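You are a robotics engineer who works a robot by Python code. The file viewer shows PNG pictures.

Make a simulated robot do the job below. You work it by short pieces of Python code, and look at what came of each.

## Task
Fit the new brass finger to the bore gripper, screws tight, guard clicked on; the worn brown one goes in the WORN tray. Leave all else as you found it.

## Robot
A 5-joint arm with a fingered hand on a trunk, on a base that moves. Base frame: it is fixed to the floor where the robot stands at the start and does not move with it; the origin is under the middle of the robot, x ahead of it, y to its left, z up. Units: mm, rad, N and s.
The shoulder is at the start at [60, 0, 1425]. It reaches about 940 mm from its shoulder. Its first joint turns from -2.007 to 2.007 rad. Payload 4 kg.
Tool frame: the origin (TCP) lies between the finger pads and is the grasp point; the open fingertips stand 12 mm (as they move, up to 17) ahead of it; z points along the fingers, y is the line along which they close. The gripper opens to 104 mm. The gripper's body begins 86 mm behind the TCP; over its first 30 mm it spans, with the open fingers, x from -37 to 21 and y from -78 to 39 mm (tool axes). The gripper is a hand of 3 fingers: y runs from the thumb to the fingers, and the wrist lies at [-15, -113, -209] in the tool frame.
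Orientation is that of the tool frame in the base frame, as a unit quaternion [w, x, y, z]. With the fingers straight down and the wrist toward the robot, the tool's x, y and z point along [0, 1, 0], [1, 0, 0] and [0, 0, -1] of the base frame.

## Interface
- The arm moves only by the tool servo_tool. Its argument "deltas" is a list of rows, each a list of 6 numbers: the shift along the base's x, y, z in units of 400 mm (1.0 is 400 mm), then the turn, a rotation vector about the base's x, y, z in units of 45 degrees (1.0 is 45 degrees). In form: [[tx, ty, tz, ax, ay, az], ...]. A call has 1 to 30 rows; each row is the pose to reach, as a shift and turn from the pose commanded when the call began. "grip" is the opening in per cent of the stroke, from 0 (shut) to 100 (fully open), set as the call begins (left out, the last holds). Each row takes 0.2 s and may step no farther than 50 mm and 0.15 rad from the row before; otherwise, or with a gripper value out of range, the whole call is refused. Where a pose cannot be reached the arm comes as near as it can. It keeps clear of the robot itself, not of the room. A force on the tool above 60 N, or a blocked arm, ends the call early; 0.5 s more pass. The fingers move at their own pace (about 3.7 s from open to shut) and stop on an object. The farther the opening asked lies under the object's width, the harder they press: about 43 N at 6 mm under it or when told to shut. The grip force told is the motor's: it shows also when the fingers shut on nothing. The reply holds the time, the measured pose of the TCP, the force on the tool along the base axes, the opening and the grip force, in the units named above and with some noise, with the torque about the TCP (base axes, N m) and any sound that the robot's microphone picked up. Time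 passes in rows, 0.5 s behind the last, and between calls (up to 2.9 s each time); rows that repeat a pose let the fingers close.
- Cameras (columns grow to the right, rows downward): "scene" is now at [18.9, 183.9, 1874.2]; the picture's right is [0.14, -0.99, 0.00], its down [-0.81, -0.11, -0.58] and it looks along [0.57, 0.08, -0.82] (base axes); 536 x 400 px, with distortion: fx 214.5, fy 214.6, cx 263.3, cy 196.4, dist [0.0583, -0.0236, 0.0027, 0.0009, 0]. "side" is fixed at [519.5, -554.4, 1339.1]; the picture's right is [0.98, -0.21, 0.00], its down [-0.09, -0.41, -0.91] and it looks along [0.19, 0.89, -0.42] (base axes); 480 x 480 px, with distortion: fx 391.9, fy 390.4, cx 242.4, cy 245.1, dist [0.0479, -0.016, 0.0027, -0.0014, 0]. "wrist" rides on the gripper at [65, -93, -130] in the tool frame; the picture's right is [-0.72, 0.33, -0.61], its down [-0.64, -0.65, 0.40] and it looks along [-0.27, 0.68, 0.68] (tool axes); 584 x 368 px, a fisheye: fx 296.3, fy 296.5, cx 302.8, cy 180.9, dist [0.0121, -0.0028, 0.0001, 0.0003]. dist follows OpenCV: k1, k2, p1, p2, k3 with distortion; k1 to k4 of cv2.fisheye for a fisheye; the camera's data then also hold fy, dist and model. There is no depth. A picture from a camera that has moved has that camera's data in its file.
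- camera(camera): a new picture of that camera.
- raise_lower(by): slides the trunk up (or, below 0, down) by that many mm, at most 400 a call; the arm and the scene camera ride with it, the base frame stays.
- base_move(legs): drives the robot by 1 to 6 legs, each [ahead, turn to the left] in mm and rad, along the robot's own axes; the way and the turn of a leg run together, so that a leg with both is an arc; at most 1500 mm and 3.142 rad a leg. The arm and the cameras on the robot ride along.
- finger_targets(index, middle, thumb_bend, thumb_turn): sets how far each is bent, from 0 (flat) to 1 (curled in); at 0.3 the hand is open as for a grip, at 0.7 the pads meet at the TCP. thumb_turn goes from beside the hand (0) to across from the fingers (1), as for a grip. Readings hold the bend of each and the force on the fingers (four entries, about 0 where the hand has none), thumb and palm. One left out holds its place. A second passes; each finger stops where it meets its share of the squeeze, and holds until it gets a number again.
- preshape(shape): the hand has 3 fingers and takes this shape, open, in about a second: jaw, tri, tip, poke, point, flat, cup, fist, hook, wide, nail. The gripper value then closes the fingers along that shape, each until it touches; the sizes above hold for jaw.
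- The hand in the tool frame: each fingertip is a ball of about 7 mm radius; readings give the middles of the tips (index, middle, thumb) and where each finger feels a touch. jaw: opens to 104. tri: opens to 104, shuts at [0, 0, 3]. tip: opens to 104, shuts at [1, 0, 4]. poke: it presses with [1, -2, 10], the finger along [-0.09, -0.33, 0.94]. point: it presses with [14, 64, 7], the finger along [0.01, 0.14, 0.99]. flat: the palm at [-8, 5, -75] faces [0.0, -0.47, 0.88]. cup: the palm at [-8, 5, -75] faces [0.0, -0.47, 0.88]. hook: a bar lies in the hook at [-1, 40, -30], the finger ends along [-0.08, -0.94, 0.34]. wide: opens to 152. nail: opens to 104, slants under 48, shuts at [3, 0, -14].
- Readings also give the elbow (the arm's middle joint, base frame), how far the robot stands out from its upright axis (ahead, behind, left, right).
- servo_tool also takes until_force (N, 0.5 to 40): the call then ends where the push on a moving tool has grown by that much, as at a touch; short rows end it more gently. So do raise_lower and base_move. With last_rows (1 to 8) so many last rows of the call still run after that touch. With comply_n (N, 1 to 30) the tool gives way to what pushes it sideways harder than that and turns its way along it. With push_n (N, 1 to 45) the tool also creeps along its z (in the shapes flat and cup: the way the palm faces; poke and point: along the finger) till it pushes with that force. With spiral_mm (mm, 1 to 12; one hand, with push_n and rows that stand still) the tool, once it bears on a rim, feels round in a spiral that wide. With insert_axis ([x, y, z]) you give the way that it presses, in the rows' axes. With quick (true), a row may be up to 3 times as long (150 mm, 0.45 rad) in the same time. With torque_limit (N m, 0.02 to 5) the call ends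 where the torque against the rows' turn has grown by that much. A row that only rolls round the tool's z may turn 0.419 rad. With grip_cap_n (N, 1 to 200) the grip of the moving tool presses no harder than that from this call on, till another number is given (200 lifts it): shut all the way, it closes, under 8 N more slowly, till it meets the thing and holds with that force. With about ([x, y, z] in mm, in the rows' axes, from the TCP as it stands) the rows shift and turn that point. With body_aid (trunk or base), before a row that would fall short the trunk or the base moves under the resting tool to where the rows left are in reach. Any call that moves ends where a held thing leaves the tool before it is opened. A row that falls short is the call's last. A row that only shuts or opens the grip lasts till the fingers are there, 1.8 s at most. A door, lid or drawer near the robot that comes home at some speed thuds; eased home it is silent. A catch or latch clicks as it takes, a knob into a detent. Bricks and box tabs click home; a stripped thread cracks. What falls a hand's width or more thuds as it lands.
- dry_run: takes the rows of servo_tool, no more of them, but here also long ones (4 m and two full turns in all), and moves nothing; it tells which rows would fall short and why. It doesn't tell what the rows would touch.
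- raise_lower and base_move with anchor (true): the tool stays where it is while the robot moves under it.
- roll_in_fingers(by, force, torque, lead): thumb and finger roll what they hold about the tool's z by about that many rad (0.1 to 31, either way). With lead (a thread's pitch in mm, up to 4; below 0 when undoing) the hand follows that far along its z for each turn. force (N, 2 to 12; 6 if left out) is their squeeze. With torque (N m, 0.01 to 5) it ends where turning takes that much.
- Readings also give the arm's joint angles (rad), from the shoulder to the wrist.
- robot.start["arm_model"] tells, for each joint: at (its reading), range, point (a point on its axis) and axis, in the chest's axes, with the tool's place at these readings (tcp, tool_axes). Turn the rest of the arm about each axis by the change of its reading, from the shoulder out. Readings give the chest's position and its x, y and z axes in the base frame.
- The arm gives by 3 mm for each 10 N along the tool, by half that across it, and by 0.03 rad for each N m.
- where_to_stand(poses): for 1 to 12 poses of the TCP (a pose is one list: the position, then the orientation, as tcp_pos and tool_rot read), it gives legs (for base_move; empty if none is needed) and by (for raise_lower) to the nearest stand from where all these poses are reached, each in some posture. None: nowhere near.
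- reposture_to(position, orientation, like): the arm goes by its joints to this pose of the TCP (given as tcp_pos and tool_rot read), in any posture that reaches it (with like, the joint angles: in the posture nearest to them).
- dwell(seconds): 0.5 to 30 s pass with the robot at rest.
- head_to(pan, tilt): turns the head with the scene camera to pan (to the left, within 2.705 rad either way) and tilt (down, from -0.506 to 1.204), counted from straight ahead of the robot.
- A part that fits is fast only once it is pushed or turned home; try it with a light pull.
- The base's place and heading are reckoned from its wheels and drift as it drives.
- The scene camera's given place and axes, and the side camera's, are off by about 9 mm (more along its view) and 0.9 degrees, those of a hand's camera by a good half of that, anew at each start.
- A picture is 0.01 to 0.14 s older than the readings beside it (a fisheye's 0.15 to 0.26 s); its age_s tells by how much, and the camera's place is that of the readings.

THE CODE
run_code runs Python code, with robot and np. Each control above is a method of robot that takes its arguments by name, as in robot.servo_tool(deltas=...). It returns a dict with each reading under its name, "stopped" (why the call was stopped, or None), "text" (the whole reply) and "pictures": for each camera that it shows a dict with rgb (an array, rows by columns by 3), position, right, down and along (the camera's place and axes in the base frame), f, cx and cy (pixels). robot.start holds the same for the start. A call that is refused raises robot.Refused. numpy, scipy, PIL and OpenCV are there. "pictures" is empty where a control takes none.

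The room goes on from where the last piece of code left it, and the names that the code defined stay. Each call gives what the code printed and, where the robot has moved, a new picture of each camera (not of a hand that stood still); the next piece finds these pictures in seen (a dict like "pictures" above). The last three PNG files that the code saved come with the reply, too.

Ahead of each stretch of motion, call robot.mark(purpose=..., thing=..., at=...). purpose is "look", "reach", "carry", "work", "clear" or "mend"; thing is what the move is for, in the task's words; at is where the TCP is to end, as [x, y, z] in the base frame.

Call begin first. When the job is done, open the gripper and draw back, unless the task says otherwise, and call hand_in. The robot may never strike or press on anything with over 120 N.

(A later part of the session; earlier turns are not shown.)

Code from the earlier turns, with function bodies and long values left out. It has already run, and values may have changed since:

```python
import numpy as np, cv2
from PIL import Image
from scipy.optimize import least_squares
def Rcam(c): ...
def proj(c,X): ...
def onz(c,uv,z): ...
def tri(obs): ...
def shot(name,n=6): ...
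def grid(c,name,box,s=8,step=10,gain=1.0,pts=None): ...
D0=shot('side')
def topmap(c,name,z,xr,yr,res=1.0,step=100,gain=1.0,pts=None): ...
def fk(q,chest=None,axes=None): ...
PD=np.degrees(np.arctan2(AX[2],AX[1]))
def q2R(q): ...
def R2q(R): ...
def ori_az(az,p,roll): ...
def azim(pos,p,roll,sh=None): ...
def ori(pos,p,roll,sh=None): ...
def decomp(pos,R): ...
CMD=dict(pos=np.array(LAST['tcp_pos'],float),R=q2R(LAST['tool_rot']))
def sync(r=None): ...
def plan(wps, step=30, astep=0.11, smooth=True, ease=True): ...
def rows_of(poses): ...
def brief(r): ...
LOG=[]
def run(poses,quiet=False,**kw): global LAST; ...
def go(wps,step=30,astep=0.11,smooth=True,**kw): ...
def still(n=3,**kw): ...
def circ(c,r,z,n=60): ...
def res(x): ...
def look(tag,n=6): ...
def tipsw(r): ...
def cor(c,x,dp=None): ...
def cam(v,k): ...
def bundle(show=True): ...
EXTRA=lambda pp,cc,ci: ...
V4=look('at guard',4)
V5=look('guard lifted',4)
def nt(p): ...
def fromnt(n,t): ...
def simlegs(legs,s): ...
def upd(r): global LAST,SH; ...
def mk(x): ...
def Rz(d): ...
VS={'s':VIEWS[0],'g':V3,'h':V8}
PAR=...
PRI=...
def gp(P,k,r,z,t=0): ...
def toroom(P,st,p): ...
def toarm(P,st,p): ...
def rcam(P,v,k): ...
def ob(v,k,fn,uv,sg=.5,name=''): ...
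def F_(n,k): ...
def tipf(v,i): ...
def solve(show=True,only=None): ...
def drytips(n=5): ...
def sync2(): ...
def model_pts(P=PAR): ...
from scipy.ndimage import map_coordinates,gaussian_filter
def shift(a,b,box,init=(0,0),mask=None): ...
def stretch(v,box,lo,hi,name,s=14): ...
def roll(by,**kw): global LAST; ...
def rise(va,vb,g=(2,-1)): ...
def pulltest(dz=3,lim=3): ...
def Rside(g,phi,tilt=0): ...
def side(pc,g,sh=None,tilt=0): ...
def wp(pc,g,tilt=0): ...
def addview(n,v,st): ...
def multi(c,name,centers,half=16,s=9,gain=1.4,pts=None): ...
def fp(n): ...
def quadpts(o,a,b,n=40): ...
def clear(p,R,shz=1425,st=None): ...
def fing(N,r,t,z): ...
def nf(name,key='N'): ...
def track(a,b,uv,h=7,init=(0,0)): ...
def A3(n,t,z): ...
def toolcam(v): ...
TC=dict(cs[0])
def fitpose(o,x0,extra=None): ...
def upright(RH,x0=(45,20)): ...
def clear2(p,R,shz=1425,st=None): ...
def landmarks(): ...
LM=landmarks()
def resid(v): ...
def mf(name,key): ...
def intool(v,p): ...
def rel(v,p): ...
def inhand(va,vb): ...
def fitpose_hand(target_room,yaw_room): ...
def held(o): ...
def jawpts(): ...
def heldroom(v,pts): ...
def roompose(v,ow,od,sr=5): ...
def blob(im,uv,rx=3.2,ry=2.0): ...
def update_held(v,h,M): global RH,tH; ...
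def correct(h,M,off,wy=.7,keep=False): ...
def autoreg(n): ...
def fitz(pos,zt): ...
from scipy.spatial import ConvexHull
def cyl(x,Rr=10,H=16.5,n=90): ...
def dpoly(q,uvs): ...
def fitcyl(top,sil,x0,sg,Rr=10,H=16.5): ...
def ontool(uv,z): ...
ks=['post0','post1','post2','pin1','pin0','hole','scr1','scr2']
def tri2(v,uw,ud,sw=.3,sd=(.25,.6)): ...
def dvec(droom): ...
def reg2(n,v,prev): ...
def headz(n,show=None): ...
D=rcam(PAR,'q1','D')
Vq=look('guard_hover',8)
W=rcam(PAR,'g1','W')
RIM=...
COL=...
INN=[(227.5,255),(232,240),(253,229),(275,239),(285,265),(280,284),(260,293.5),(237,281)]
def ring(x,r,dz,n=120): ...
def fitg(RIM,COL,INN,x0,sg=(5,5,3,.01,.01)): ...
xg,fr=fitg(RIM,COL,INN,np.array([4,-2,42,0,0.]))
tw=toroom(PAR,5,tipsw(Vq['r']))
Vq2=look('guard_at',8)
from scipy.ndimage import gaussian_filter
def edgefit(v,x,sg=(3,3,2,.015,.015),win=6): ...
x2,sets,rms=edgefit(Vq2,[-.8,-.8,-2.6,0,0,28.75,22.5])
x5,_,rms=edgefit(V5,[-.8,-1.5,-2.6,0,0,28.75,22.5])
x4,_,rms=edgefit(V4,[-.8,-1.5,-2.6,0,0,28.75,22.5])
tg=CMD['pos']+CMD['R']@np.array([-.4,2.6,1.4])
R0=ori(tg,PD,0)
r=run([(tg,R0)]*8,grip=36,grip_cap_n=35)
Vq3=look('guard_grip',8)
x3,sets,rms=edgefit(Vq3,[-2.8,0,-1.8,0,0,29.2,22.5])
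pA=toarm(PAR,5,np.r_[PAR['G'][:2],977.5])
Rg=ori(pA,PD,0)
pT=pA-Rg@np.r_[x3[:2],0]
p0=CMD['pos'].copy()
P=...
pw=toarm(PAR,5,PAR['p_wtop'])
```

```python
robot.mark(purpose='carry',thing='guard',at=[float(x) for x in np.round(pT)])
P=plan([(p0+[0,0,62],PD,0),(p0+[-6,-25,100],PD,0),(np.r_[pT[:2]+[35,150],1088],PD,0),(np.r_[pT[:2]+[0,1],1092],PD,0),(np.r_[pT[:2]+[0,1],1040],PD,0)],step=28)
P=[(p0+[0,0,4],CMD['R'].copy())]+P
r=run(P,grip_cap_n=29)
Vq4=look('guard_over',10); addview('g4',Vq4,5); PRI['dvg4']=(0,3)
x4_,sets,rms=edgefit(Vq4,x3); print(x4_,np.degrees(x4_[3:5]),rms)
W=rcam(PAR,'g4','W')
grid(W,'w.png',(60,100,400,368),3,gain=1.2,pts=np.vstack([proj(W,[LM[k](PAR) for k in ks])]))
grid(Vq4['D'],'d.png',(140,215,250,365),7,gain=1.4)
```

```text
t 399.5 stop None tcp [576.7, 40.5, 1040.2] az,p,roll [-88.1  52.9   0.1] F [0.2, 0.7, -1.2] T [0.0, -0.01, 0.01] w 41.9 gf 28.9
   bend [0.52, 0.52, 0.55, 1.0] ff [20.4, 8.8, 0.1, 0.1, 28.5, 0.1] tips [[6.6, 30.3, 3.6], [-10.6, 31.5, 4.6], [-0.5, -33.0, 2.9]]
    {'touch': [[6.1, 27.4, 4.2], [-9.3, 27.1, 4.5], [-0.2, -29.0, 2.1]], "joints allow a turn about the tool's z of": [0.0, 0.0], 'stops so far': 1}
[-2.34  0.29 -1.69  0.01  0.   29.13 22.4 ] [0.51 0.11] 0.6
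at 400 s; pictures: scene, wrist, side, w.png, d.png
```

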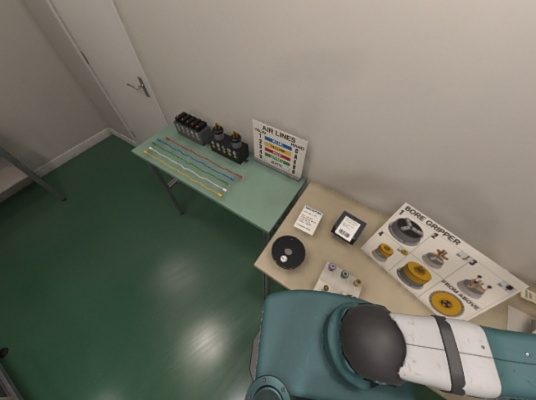

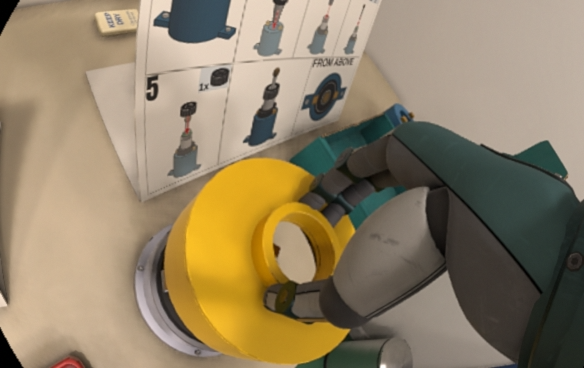

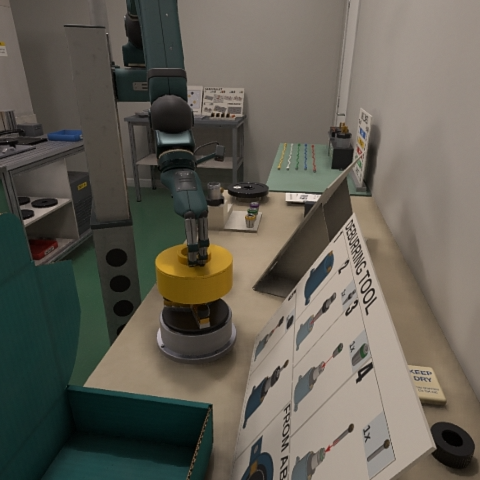

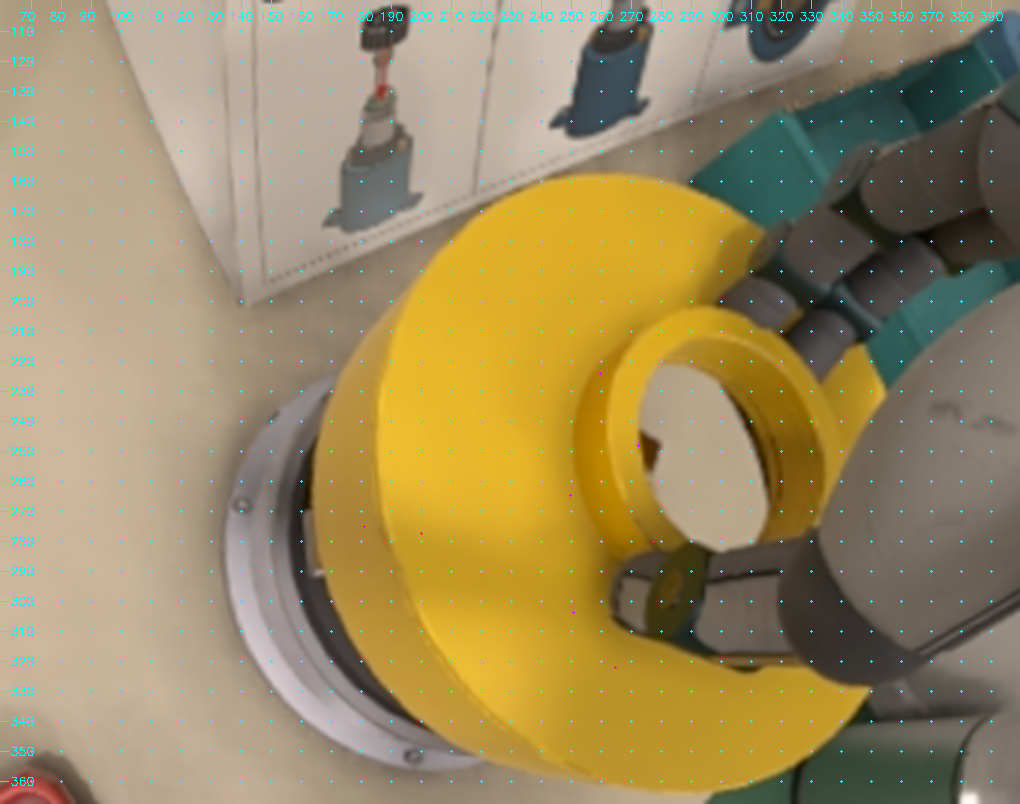

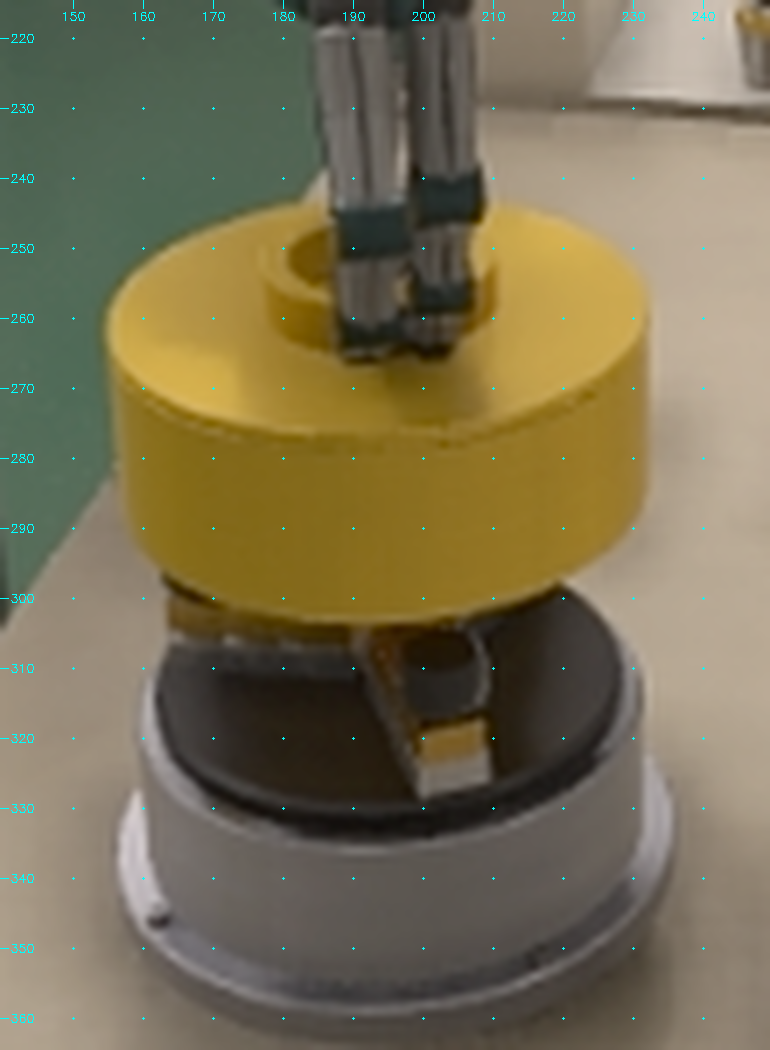

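```python
FB={'b1':dict(i1=(111.6,204.0),u1=(163.5,321.8)),'b2':dict(i1=(182.6,307.0),q1=(323,146)),'dc':dict(i1=(116.5,133.5),u1=(132.5,259.5),q1=(237.5,47.5))}
multi(VS['i1']['W'],'a.png',[FB[k]['i1'] for k in FB],half=10,s=14)
ims=[np.array(Image.open('a.png'))]
row=[]
for k,v in (('b1','u1'),('b2','q1'),('dc','u1')):
    multi(VS[v]['W'],'a.png',[FB[k][v]],half=10,s=14); row.append(np.array(Image.open('a.png')))
ims.append(np.hstack(row))
multi(Vq4['W'],'a.png',[(140.3,267.8),(197.3,351.4),(141.5,200.8)],half=10,s=14); ims.append(np.array(Image.open('a.png')))
Image.fromarray(np.vstack(ims)).save('a.png')
# side-view fit of the guard
Dg=shot('side',16); D=rcam(PAR,'g4','D')
def sidefit(im,x0):
    im=im.astype(float); yel=(im[:,:,0]+im[:,:,1]-2*im[:,:,2])/(im.sum(2)+10)
    x=np.array(x0,float)
    def hull(x):
        q=np.vstack([proj(D,circ(x[:2],66.5,x[2],120)),proj(D,circ(x[:2],66.5,x[2]-51,120))]); return q[ConvexHull(q).vertices]
    for it in range(2):
        q=hull(x); t=np.roll(q,-1,0)-np.roll(q,1,0); nn=np.c_[t[:,1],-t[:,0]]/np.linalg.norm(t,axis=1)[:,None]; pts=[]
        for p_,n_ in zip(q,nn):
            s=np.arange(-4,4.01,.1); z=map_coordinates(yel,[p_[1]+s*n_[1],p_[0]+s*n_[0]],order=1)
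            if z[:8].mean()>.55 and z[-8:].mean()<.25:
                zz=np.array([map_coordinates(im[:,:,c],[p_[1]+s*n_[1],p_[0]+s*n_[0]],order=3) for c in range(3)])
                g=gaussian_filter(np.linalg.norm(np.gradient(zz,axis=1),axis=0),4); pts.append(p_+n_*s[g.argmax()])
        s=least_squares(lambda x:np.r_[dpoly(hull(x),pts)/.4,(x[2]-x0[2])/.05],x,loss='soft_l1'); x=s.x
    return x,len(pts),np.sqrt(np.mean(s.fun**2))*.4
print('now',sidefit(Dg['rgb'],[565,63,1040.2+1.9-15+.3]),'start',sidefit(D0['rgb'],[565,63,965.6]),PAR['G'])
```

```text
now (array([ 567.04,   67.56, 1027.39]), 84, np.float64(0.5013166020649261)) start (array([564.7 ,  65.43, 965.6 ]), 68, np.float64(0.9960887442559972)) [565.14  63.48 159.45]
at 400 s; pictures: a.png
```

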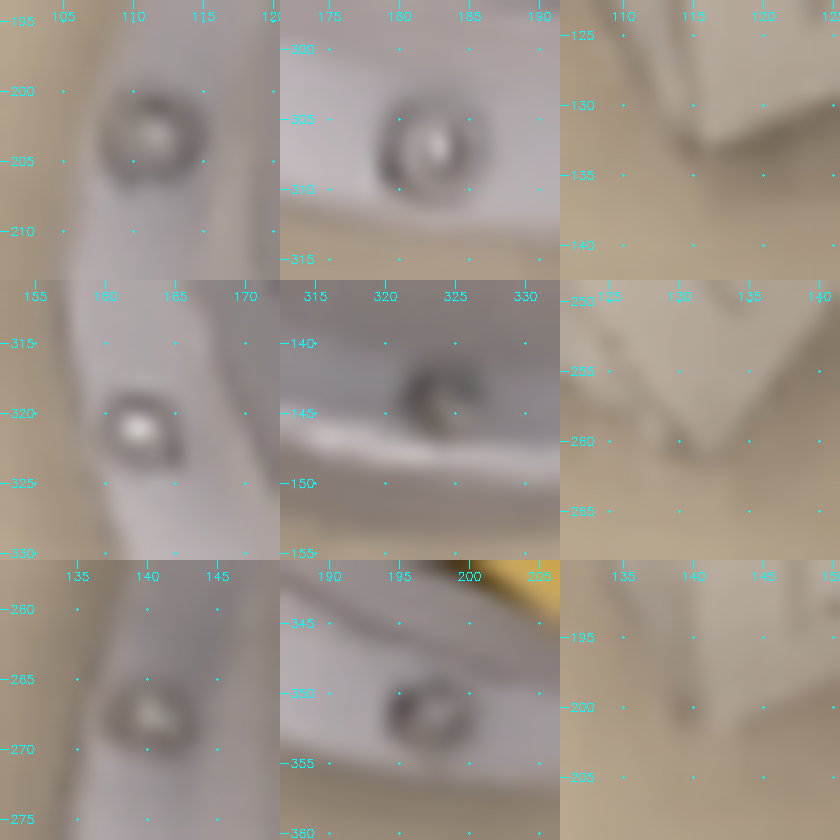

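```python
FB={'b1':dict(i1=(111.4,203.5),u1=(162.6,321.4),q1=(257.5,86.5)),'b2':dict(i1=(182.5,307.2),q1=(324.1,144.3)),'dc':dict(i1=(116.0,133.0),u1=(132.2,261.0),q1=(237.5,47.5))}
for k in FB:
    s=least_squares(lambda p:np.concatenate([(proj(rcam(PAR,v,'W'),p)-uv)/(2 if v=='q1' and k!='b2' else .5) for v,uv in FB[k].items()]),[600,80,880.]); PAR['p_'+k]=s.x; print(k,s.x,np.round(s.fun,1),np.linalg.norm(s.x[:2]-PAR['G'][:2]))
    LM[k]=(lambda kk:(lambda P:P['p_'+kk]))(k)
for k,uv in dict(b1=(140.3,267.9),b2=(197.2,351.6),dc=(141.2,202.0)).items(): ob('g4','W',LM[k],uv,.5,k)
PRI['dvg4']=(np.array([0,-.5,.5]),[2,2,1.5])
solve(show=False,only=['dvg4']); resid('g4'); print(PAR['dvg4'])
def fromtool(v,t):
    c=rcam(PAR,v,'W'); return c['position']+((np.array(t)-TC['position'])@Rcam(TC))@Rcam(c).T
cg=fromtool('g4',x4_[:3]); print(cg,cg[:2]-PAR['G'][:2])
for z in (1026,1028,1030): print(sidefit(Dg['rgb'],[565,63,z]))
```

```text
b1 [629.43  92.24 874.86] [ 0.8  0.2 -0.6  0.4 -1.2 -1.1] 70.43121508556224
b2 [535.67 127.39 874.93] [-0.  -0.   0.1  0. ] 70.37636744920893
dc [672.74  35.78 868.53] [ 0.4 -0.2 -0.2  0.4 -0.5  0. ] 111.10097564094269
b1 W [-0.22 -0.24]; b2 W [0.12 0.38]; dc W [ 0.09 -0.08]; 
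[0.68 0.35 1.72]
[ 566.59   63.38 1044.7 ] [ 1.45 -0.1 ]
(array([ 567.25,   70.16, 1026.  ]), 84, np.float64(0.6185079543723736))
(array([ 566.92,   66.44, 1027.98]), 85, np.float64(0.5191482049477371))
(array([ 566.57,   62.78, 1029.95]), 88, np.float64(0.7629749012571356))
at 400 s; pictures: none, as the robot has not moved
```

```python
q=CMD['pos']+np.array([-1.4,0,0]); R0=ori(q,PD,0)
P=[(np.r_[q[:2],z],R0) for z in (1036,1031,1026,1021.5,1017,1012.5,1008,1003,998,994,992)]
r=run(P,until_force=3)
if r['stopped']: CMD['R']=R0; sync2()
def reg3(n,v,prev,x0):
    addview(n,v,5); PRI['dv'+n]=(PAR['dv'+prev].copy(),1.5); PAR['dv'+n]=PAR['dv'+prev].copy(); W=rcam(PAR,n,'W'); Wp=rcam(PAR,prev,'W')
    for k in ('b1','b2','dc'):
        uv=proj(Wp,LM[k](PAR))
        try: ob(n,'W',LM[k],track(VS[prev]['W']['rgb'],v['W']['rgb'],uv,5 if k!='dc' else 9,proj(W,LM[k](PAR))-uv),.5,k)
        except Exception as e: print('trk',k,str(e)[:60])
    solve(show=False,only=['dv'+n]); resid(n)
    x,_,rms=edgefit(v,x0); c=fromtool(n,x[:3]); print('dv',PAR['dv'+n],'in hand',x[:3],np.degrees(x[3:5]),'collar',c,'off',c[:2]-PAR['G'][:2]); return x
Vq5=look('guard_low',10); x5_=reg3('g5',Vq5,'g4',x4_)
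print(sidefit(Vq5['D']['rgb'],[565,63,fromtool('g5',x5_[:3])[2]-15]))
W=rcam(PAR,'g5','W')
grid(W,'w.png',(120,140,380,368),4,gain=1.1,pts=np.vstack([proj(W,[LM[k](PAR) for k in ('post0','post1','post2','b1','b2','dc')])]))
grid(Vq5['D'],'d.png',(140,245,250,365),8,gain=1.4)
```

```text
t 402.0 stop None tcp [575.7, 44.3, 992.6] az,p,roll [-88.2  52.8   0. ] F [0.7, -0.7, -1.0] T [-0.08, -0.03, 0.0] w 41.9 gf 28.8
   bend [0.52, 0.52, 0.55, 1.0] ff [21.2, 9.0, 0.0, 0.1, 28.3, 0.0] tips [[5.5, 30.9, 4.6], [-10.6, 31.5, 4.6], [-0.5, -33.0, 2.9]]
    {'touch': [[6.1, 26.9, 3.9], [-8.8, 26.8, 4.4], [0.5, -28.7, 3.2]], "joints allow a turn about the tool's z of": [0.0, 0.0], 'stops so far': 1}
b1 W [-3.27  6.05]; b2 W [ 0.35 -0.43]; dc W [ 0.48 -0.38]; 
dv [ 0.   -1.25  2.61] in hand [-2.3   0.05 -2.51] [-0.64  0.48] collar [565.99  64.67 996.59] off [0.85 1.19]
(array([566.27,  67.11, 981.58]), 78, np.float64(0.7205019848555351))
at 402 s; pictures: scene, wrist, side, w.png, d.png
```

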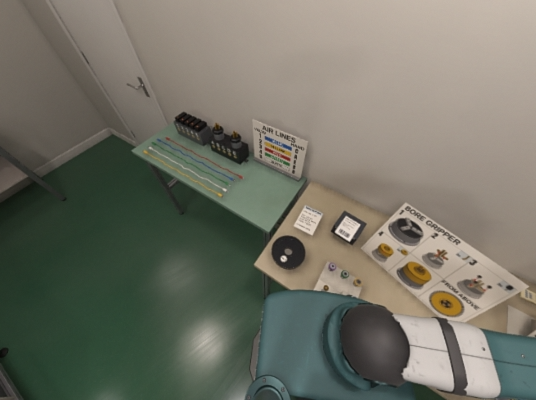

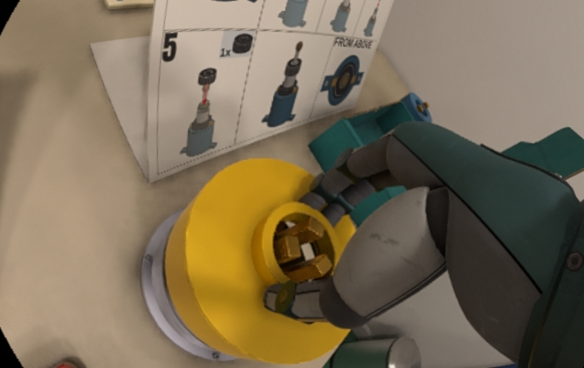

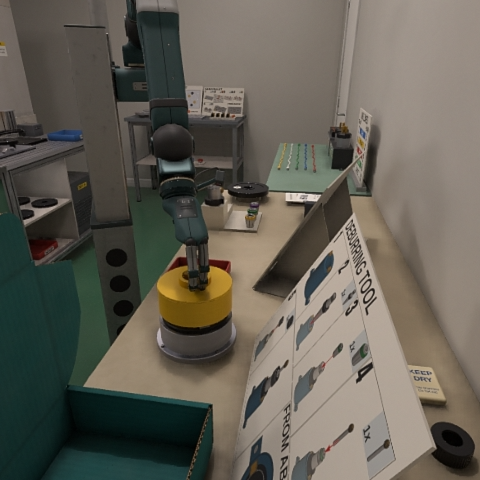

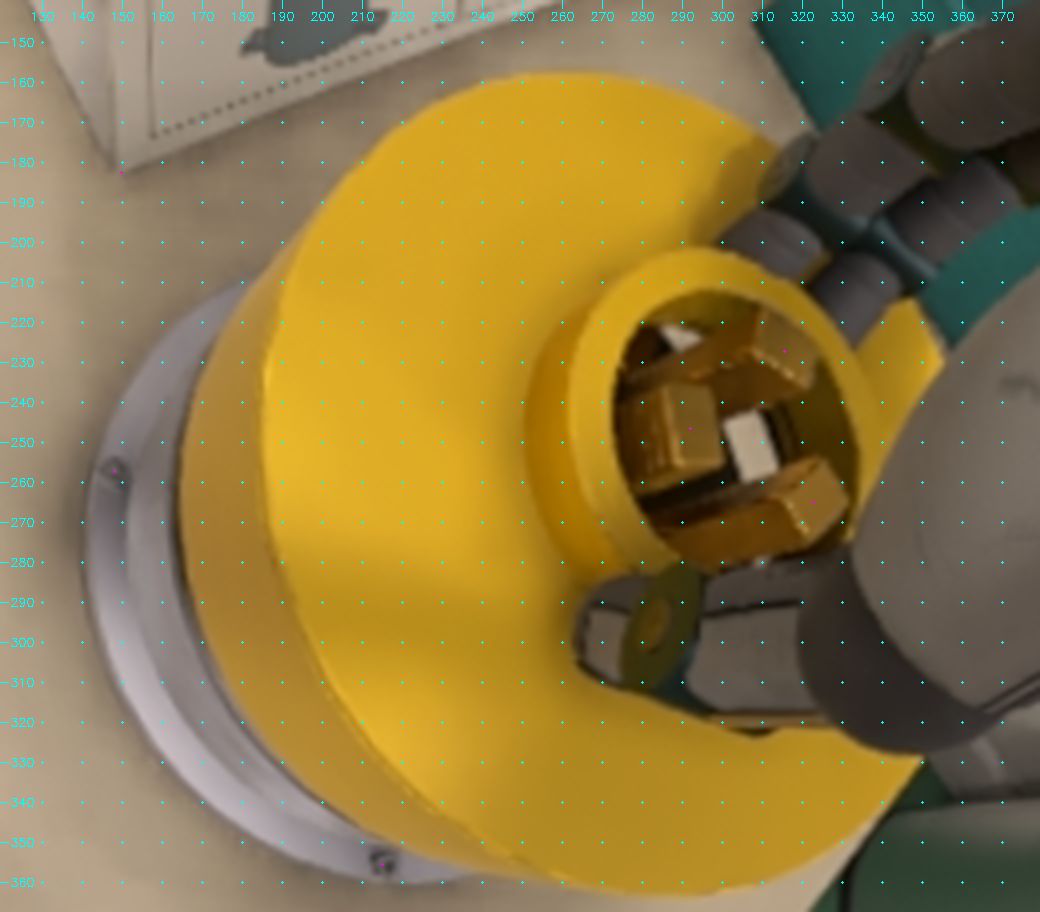

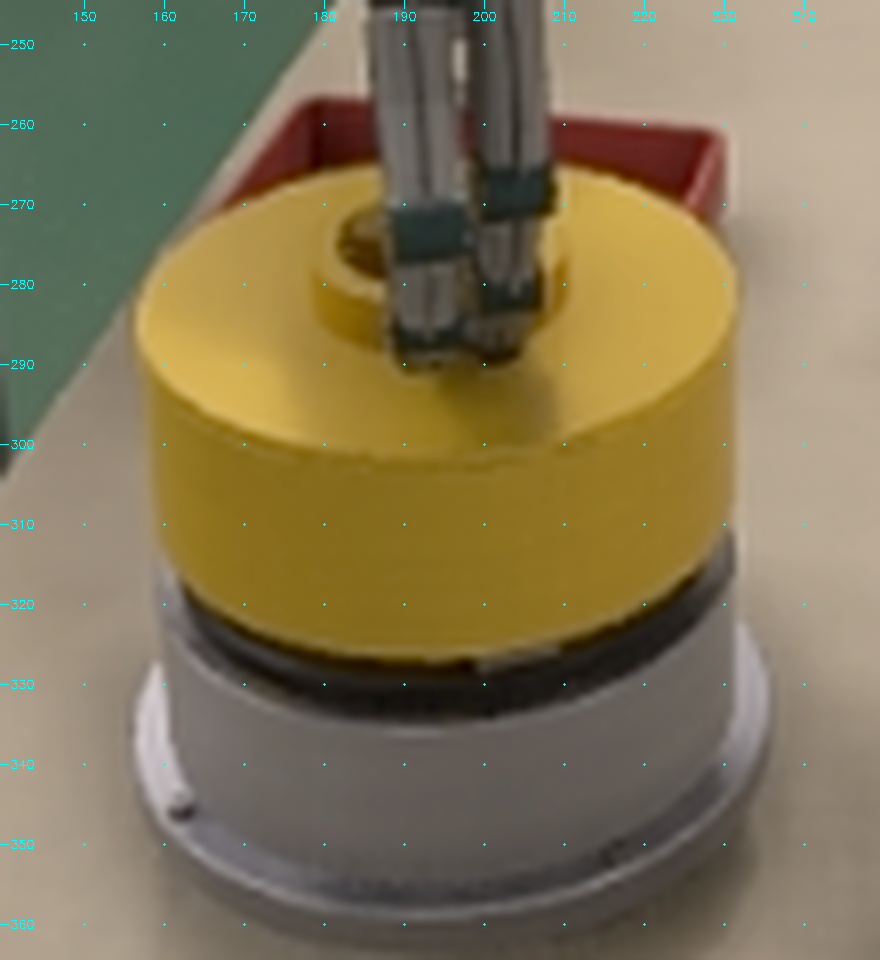

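```python
print([(r_['time_s'],r_['wrist_force'],{k:v for k,v in r_.items() if 'sound' in k or 'heard' in k}) for r_ in LOG[:12]])
q=CMD['pos']+np.array([-.9,-1.3,0]); R0=ori(q,PD,0)
P=[(np.r_[q[:2],z],R0) for z in np.arange(990,973.9,-2)]
r=run(P,until_force=6)
if r['stopped']: CMD['R']=R0; sync2()
print(CMD['pos'])
Vq6=look('guard_touch',10); x6_=reg3('g6',Vq6,'g5',x5_)
grid(Vq6['D'],'d.png',(140,255,250,365),7,gain=1.4); a=np.array(Image.open('d.png'))
grid(D0,'d.png',(140,255,250,365),7,gain=1.4); Image.fromarray(np.hstack([a,np.array(Image.open('d.png'))])).save('d.png')
```

```text
[(2.5, [1.0, -0.4, 0.1], {}), (5.4, [0.4, -0.2, 0.2], {}), (6.5, [0.0, 0.0, 1.1], {}), (9.4, [-0.9, 3.2, 0.0], {}), (11.4, [-0.8, -0.7, -0.9], {'heard': 'pop'}), (16.1, [-0.8, 0.2, -1.6], {}), (18.1, [0.3, 0.4, -1.3], {}), (20.1, [0.6, -0.2, -0.5], {}), (23.5, [-0.8, 0.4, 0.8], {}), (32.8, [-0.7, 0.0, -1.0], {}), (38.7, [1.4, -0.6, 0.7], {}), (40.2, [-1.3, -0.6, 0.6], {})]
t 404.5 stop stopped in row 9: the force on the tool changed by as much as was asked; the commanded pose now lies on the row's line, as far along as the tool got tcp [574.4, 41.0, 976.7] az,p,roll [-88.3  52.7   0. ] F [-1.5, -0.4, -0.1] T [0.04, -0.02, 0.03] w 42.1 gf 28.7
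   bend [0.52, 0.52, 0.55, 1.0] ff [21.3, 9.2, 0.0, 0.0, 28.6, 0.0] tips [[5.5, 30.9, 4.6], [-10.6, 31.5, 4.6], [-0.5, -33.0, 2.9]]
    {'touch': [[6.7, 27.3, 4.5], [-8.9, 27.7, 4.3], [0.2, -28.2, 3.3]], "joints allow a turn about the tool's z of": [0.0, 0.0], 'heard': 'snap', 'stops so far': 1, 'stopped in row 9': "the force on the tool changed by as much as was asked; the commanded pose now lies on the row's line, as far along as the tool got"}
[574.38  42.52 978.63]
b1 W [0.26 0.19]; b2 W [-0.16 -0.14]; dc W [-0.29  0.01]; 
dv [ 0.54  0.41 -0.03] in hand [-2.43  0.13 -2.66] [-0.01 -0.18] collar [564.74  62.6  980.11] off [-0.41 -0.88]
at 404 s; pictures: scene, wrist, side, d.png
```

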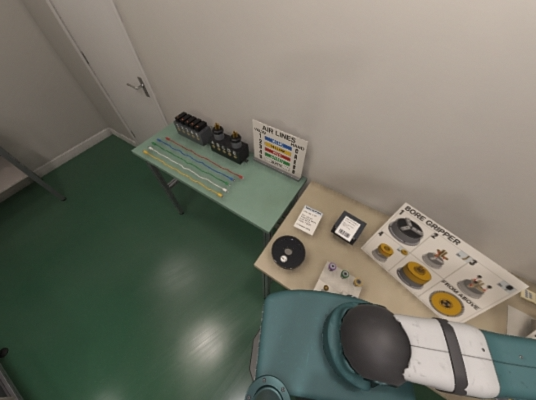

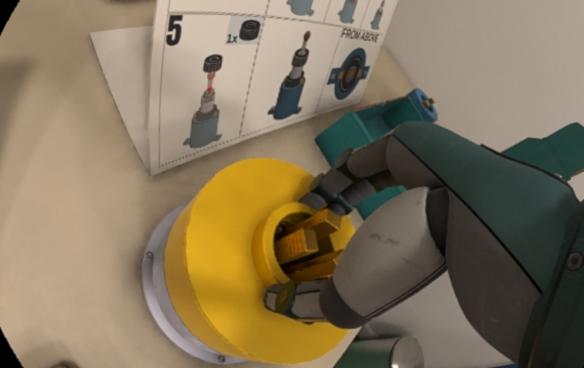

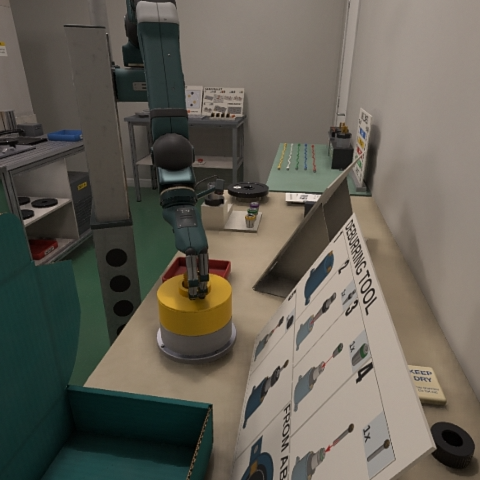

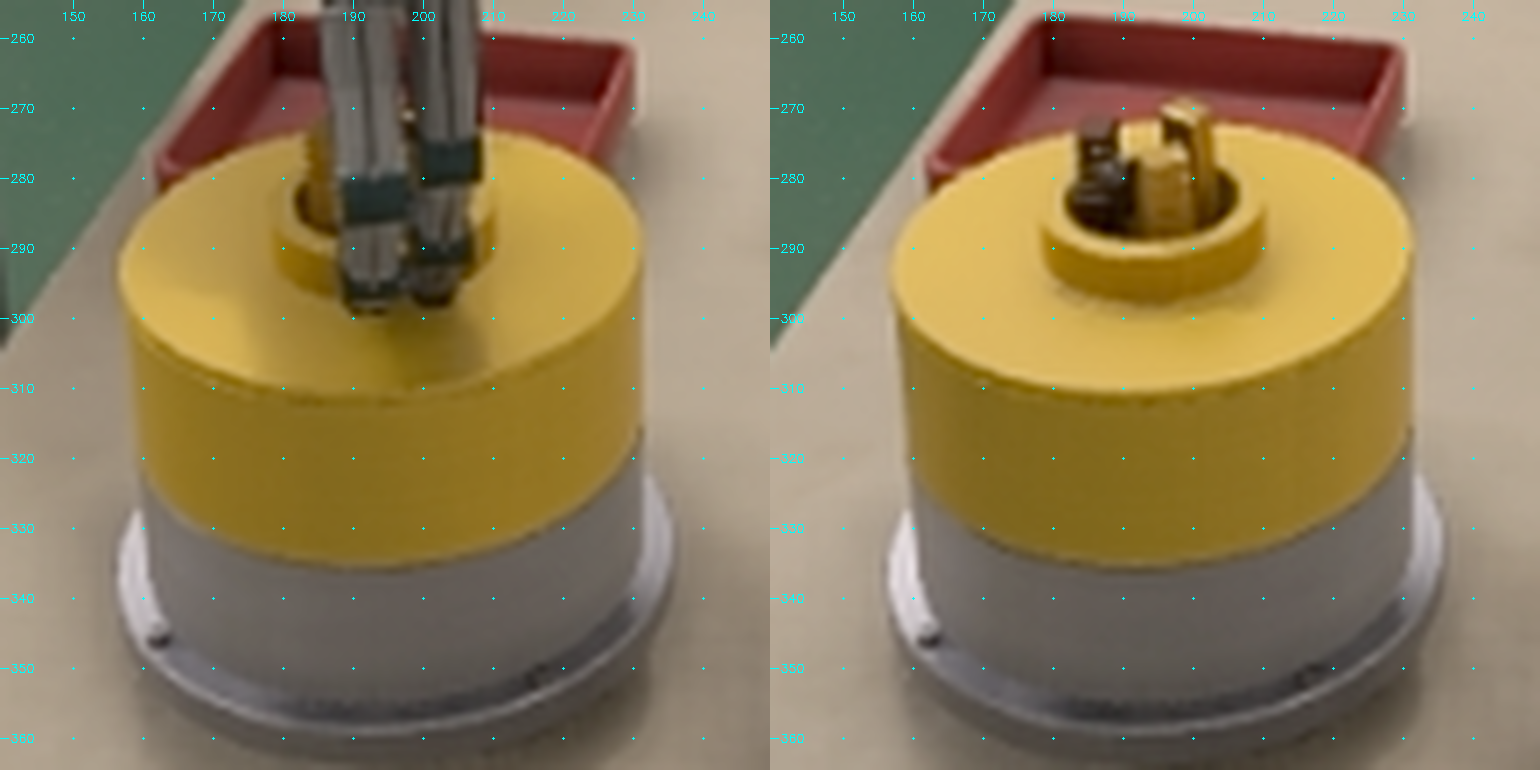

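```python
robot.mark(purpose='work',thing='guard',at=[float(x) for x in np.round(CMD['pos'])])
q=CMD['pos'].copy()
r=run([(q+[0,0,z],R0) for z in np.arange(.4,3.3,.4)],until_force=2)
if r['stopped']: CMD['R']=R0; sync2()
print(CMD['pos']-q, r.get('heard'))
Vq7=look('guard_pull',10); x7_=reg3('g7',Vq7,'g6',x6_)
for nm,im in (('start',D0['rgb']),('snap',Vq6['D']['rgb']),('pull',Vq7['D']['rgb'])): print(nm,sidefit(im,[565,63,965.6]))
print(shift(Vq6['D']['rgb'],Vq7['D']['rgb'],(158,292,185,312),(0,0)))
```

```text
t 405.3 stop stopped in row 1: the force on the tool changed by as much as was asked; the commanded pose now lies on the row's line, as far along as the tool got tcp [574.3, 41.1, 976.7] az,p,roll [-88.2  52.7  -0. ] F [-0.7, -2.8, -1.0] T [0.0, 0.0, 0.01] w 42.1 gf 28.7
   bend [0.52, 0.52, 0.55, 1.0] ff [21.4, 9.3, 0.1, 0.0, 27.7, 0.0] tips [[5.5, 30.9, 4.6], [-10.6, 31.5, 4.6], [-0.5, -33.0, 2.9]]
    {'touch': [[5.1, 27.3, 4.6], [-9.3, 27.1, 3.6], [-0.4, -28.3, 2.9]], "joints allow a turn about the tool's z of": [0.0, 0.0], 'stops so far': 1, 'stopped in row 1': "the force on the tool changed by as much as was asked; the commanded pose now lies on the row's line, as far along as the tool got"}
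[ 0.    0.   -0.13] None
b1 W [-0.27  0.04]; b2 W [ 0.07 -0.02]; dc W [ 0.21 -0.01]; 
dv [0.49 0.51 0.14] in hand [-2.38  0.28 -2.62] [-0.01 -0.09] collar [564.71  62.64 980.27] off [-0.44 -0.83]
start (array([564.7 ,  65.43, 965.6 ]), 68, np.float64(0.9960887442559972))
snap (array([565.05,  65.68, 965.6 ]), 74, np.float64(0.9596084113871))
pull (array([565.05,  65.68, 965.6 ]), 74, np.float64(0.9604743447285661))
[-0. -0.]
at 405 s; pictures: scene, wrist, side
```

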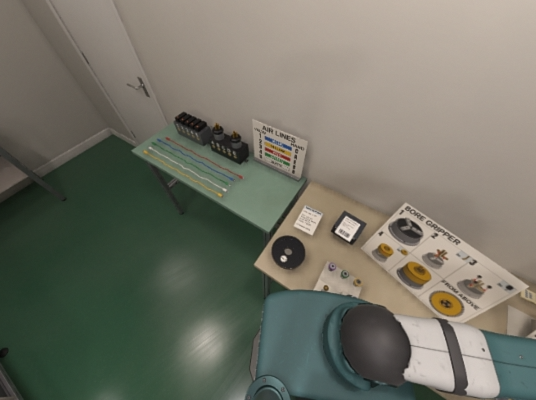

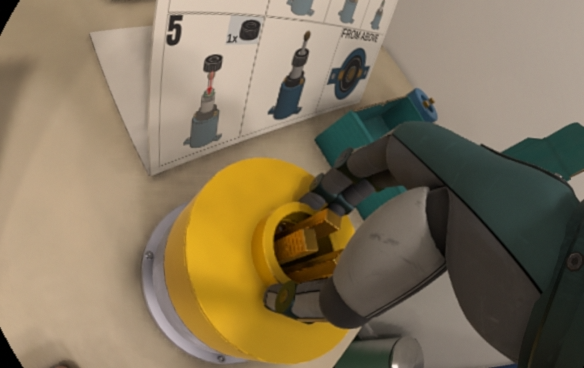

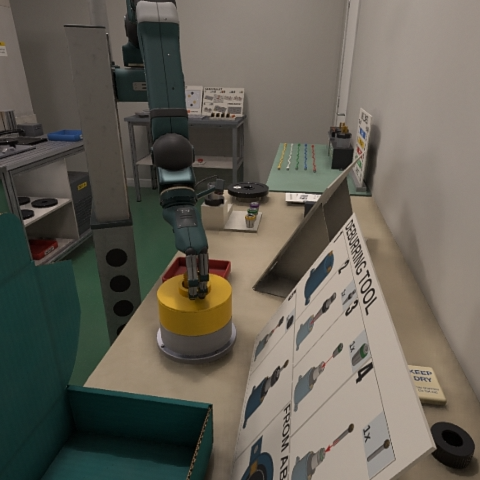

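```python
q=CMD['pos'].copy()
r=run([(q+[0,0,z],R0) for z in (.5,1,1,1,1,1)])
Vq8=look('guard_pull2',10)
print(r.get('mean force'),r.get('heard'),shift(Vq6['D']['rgb'],Vq8['D']['rgb'],(158,292,185,312),(0,0)),shift(Vq6['D']['rgb'],Vq8['D']['rgb'],(175,326,210,340),(0,0)))
```

```text
t 406.5 stop None tcp [574.3, 41.1, 976.7] az,p,roll [-88.2  52.7  -0. ] F [1.2, -2.5, -1.4] T [0.0, 0.0, -0.01] w 42.1 gf 29.2
   bend [0.52, 0.52, 0.55, 1.0] ff [21.4, 9.4, 0.0, 0.0, 27.6, 0.1] tips [[5.5, 30.9, 4.6], [-10.6, 31.5, 4.6], [-0.5, -33.0, 2.9]]
    {'mean force': [-0.45, -2.63, -2.09], 'touch': [[4.5, 26.5, 4.2], [-9.3, 27.2, 4.0], [0.4, -29.4, 2.5]], "joints allow a turn about the tool's z of": [0.0, 0.0], 'stops so far': 1}
[-0.45, -2.63, -2.09] None [ 0. -0.] [0.01 0.  ]
at 407 s; pictures: scene, wrist, side
```

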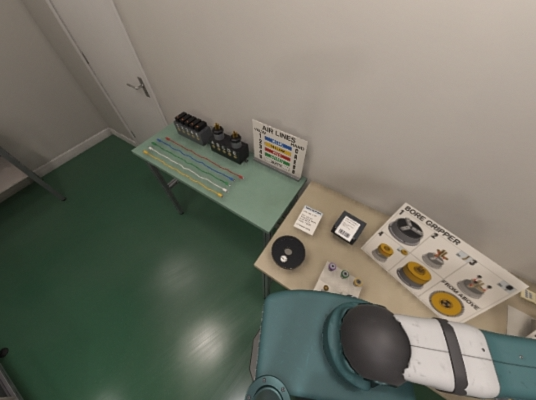

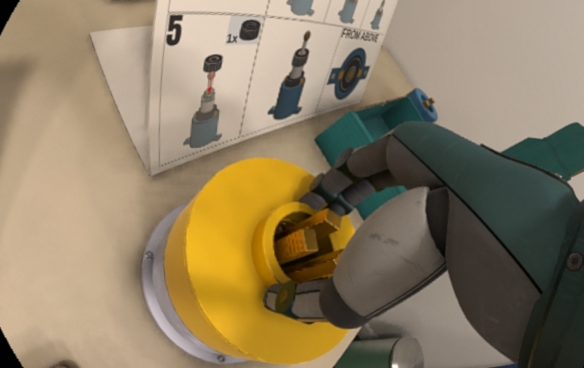

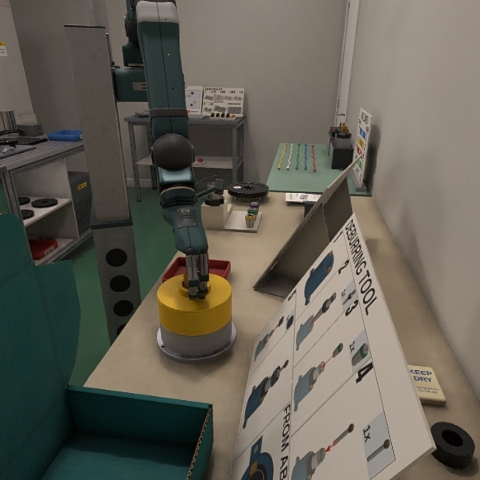

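```python
robot.mark(purpose='clear',thing='guard',at=[500.,190.,1140.])
r=still(4,grip=100,quiet=True); print(r['width'],r['finger forces'],r.get('heard'))
assert max(r['finger forces'])<1.5
q=CMD['pos'].copy()
P=plan([(q+[0,0,85],PD,0),(np.array([500,190,1140.]),PD,0)],step=28)
print(robot.dry_run(deltas=rows_of(P))['text'][:60])
r=run(P)
Vf=look('final',12)
grid(Vf['D'],'d.png',(140,235,250,365),6,gain=1.4); a=np.array(Image.open('d.png'))
grid(D0,'d.png',(140,235,250,365),6,gain=1.4); Image.fromarray(np.hstack([a,np.array(Image.open('d.png'))])).save('d.png')
Image.fromarray(cv2.resize(np.hstack([Vf['D']['rgb'],D0['rgb']]),None,fx=1.6,fy=1.6,interpolation=cv2.INTER_CUBIC)).save('d2.png')
Image.fromarray(cv2.resize(Vf['W']['rgb'],None,fx=2,fy=2,interpolation=cv2.INTER_CUBIC)).save('w.png')
print(shift(D0['rgb'],Vf['D']['rgb'],(175,326,210,340),(0,0)))
print([(r_['time_s'],r_['heard']) for r_ in LOG if r_.get('heard')])
```

```text
97.5 [0.0, 0.0, 0.0, 0.0, 0.0, 0.0] None
every row is in reach
fingertips at the last pose, as now be
t 412.4 stop None tcp [500.7, 189.8, 1139.1] az,p,roll [-96.   52.8   0.4] F [-0.6, -0.3, 0.3] T [-0.05, -0.01, 0.02] w 97.4 gf 0.0
   bend [0.3, 0.3, 0.35, 0.97] ff [0.1, 0.0, 0.0, 0.1, 0.0, 0.1] tips [[5.7, 57.9, 2.3], [-10.8, 59.0, 3.5], [0.6, -59.2, 1.5]]
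    {"joints allow a turn about the tool's z of": [0.0, 0.0], 'stops so far': 1}
[ 0.7  -0.03]
[(11.4, 'pop'), (404.5, 'snap')]
at 442 s; pictures: scene, wrist, side, d.png, d2.png, w.png
```

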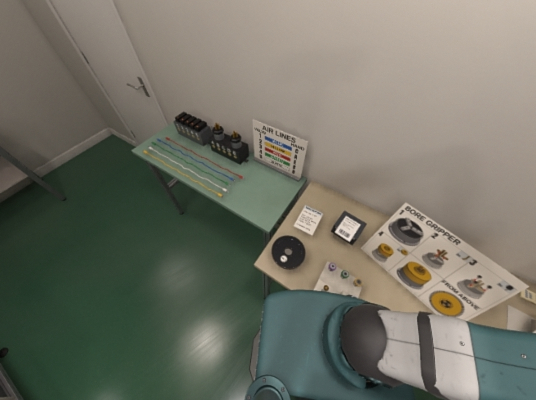

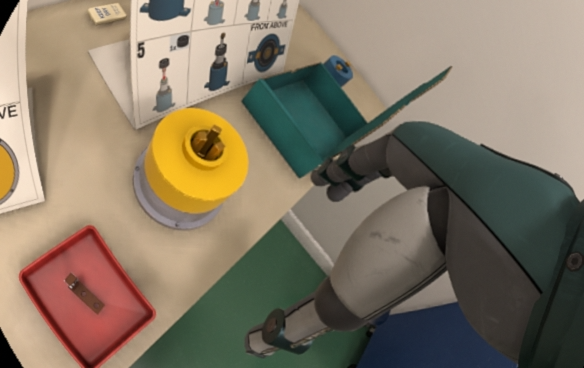

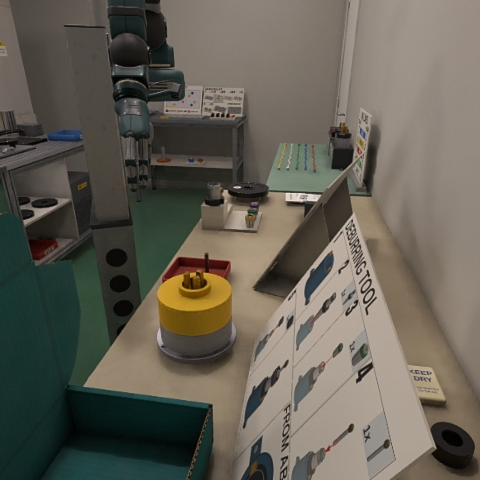

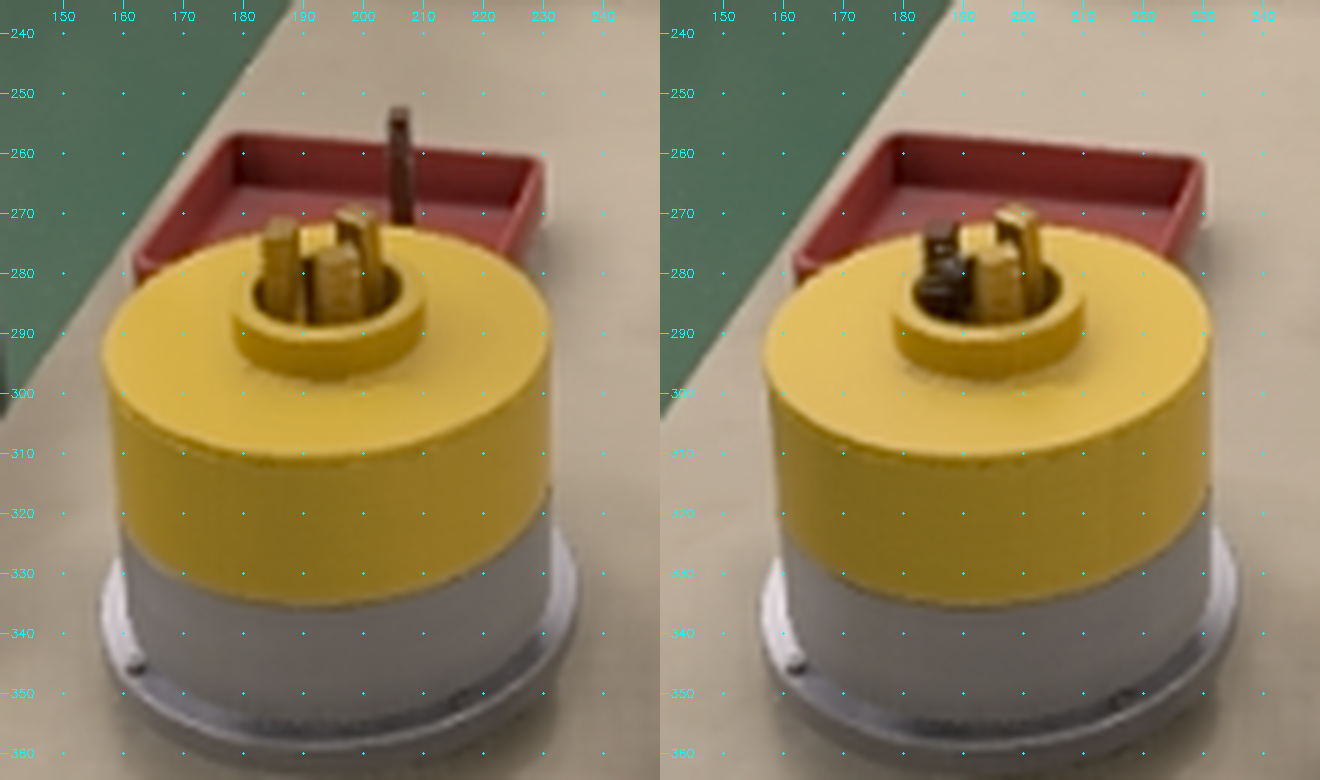

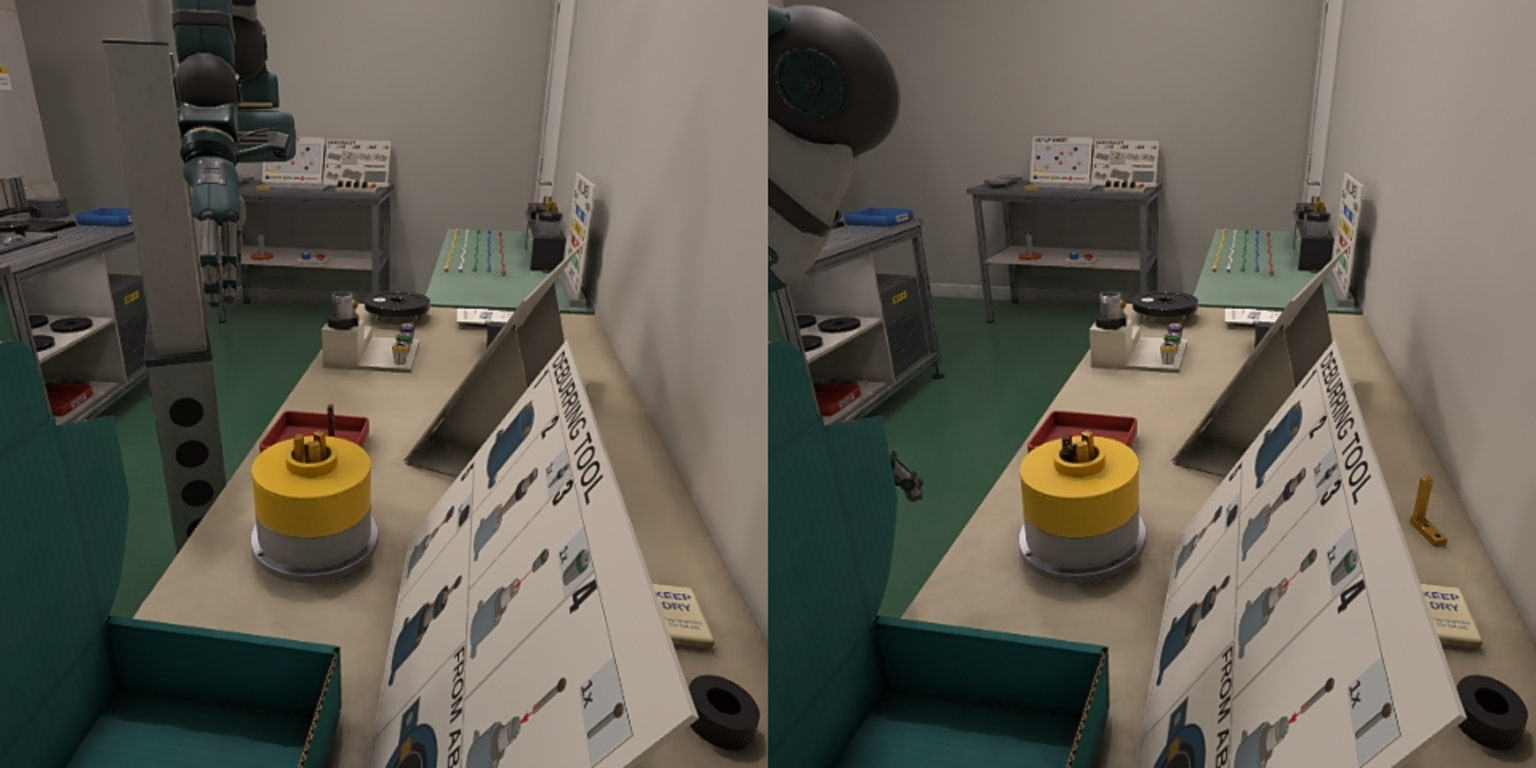

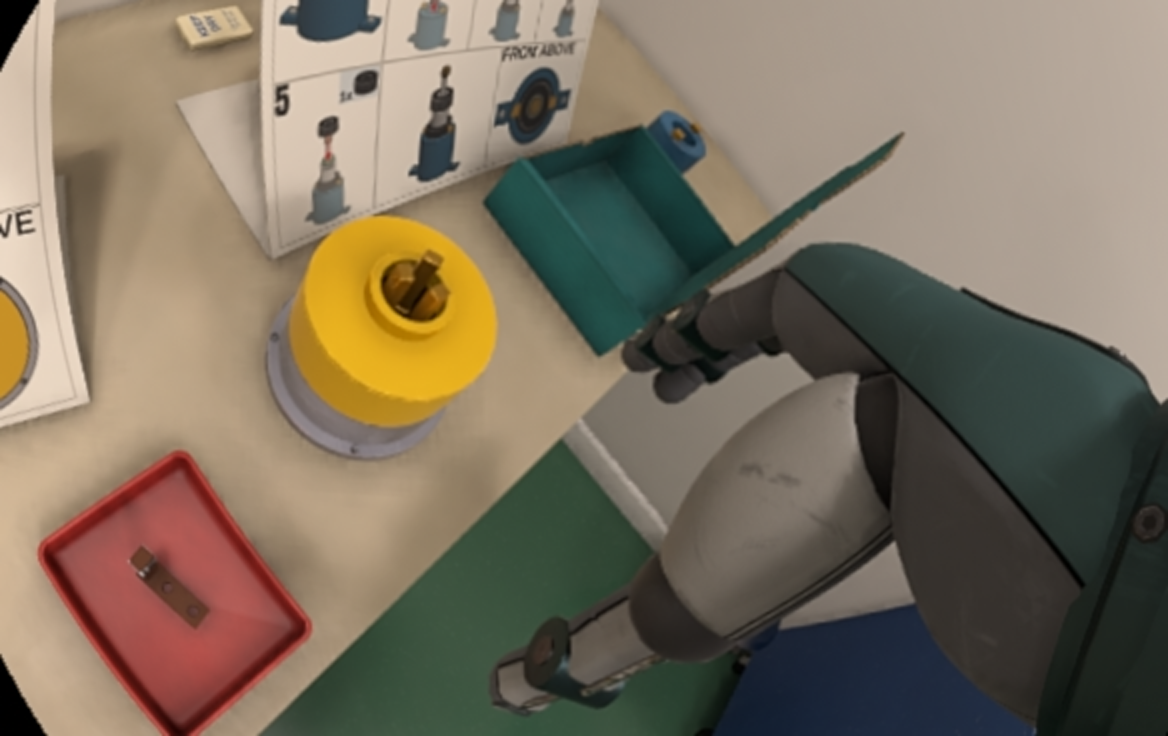

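Request:
hand_in()

```text
Handed in.
```

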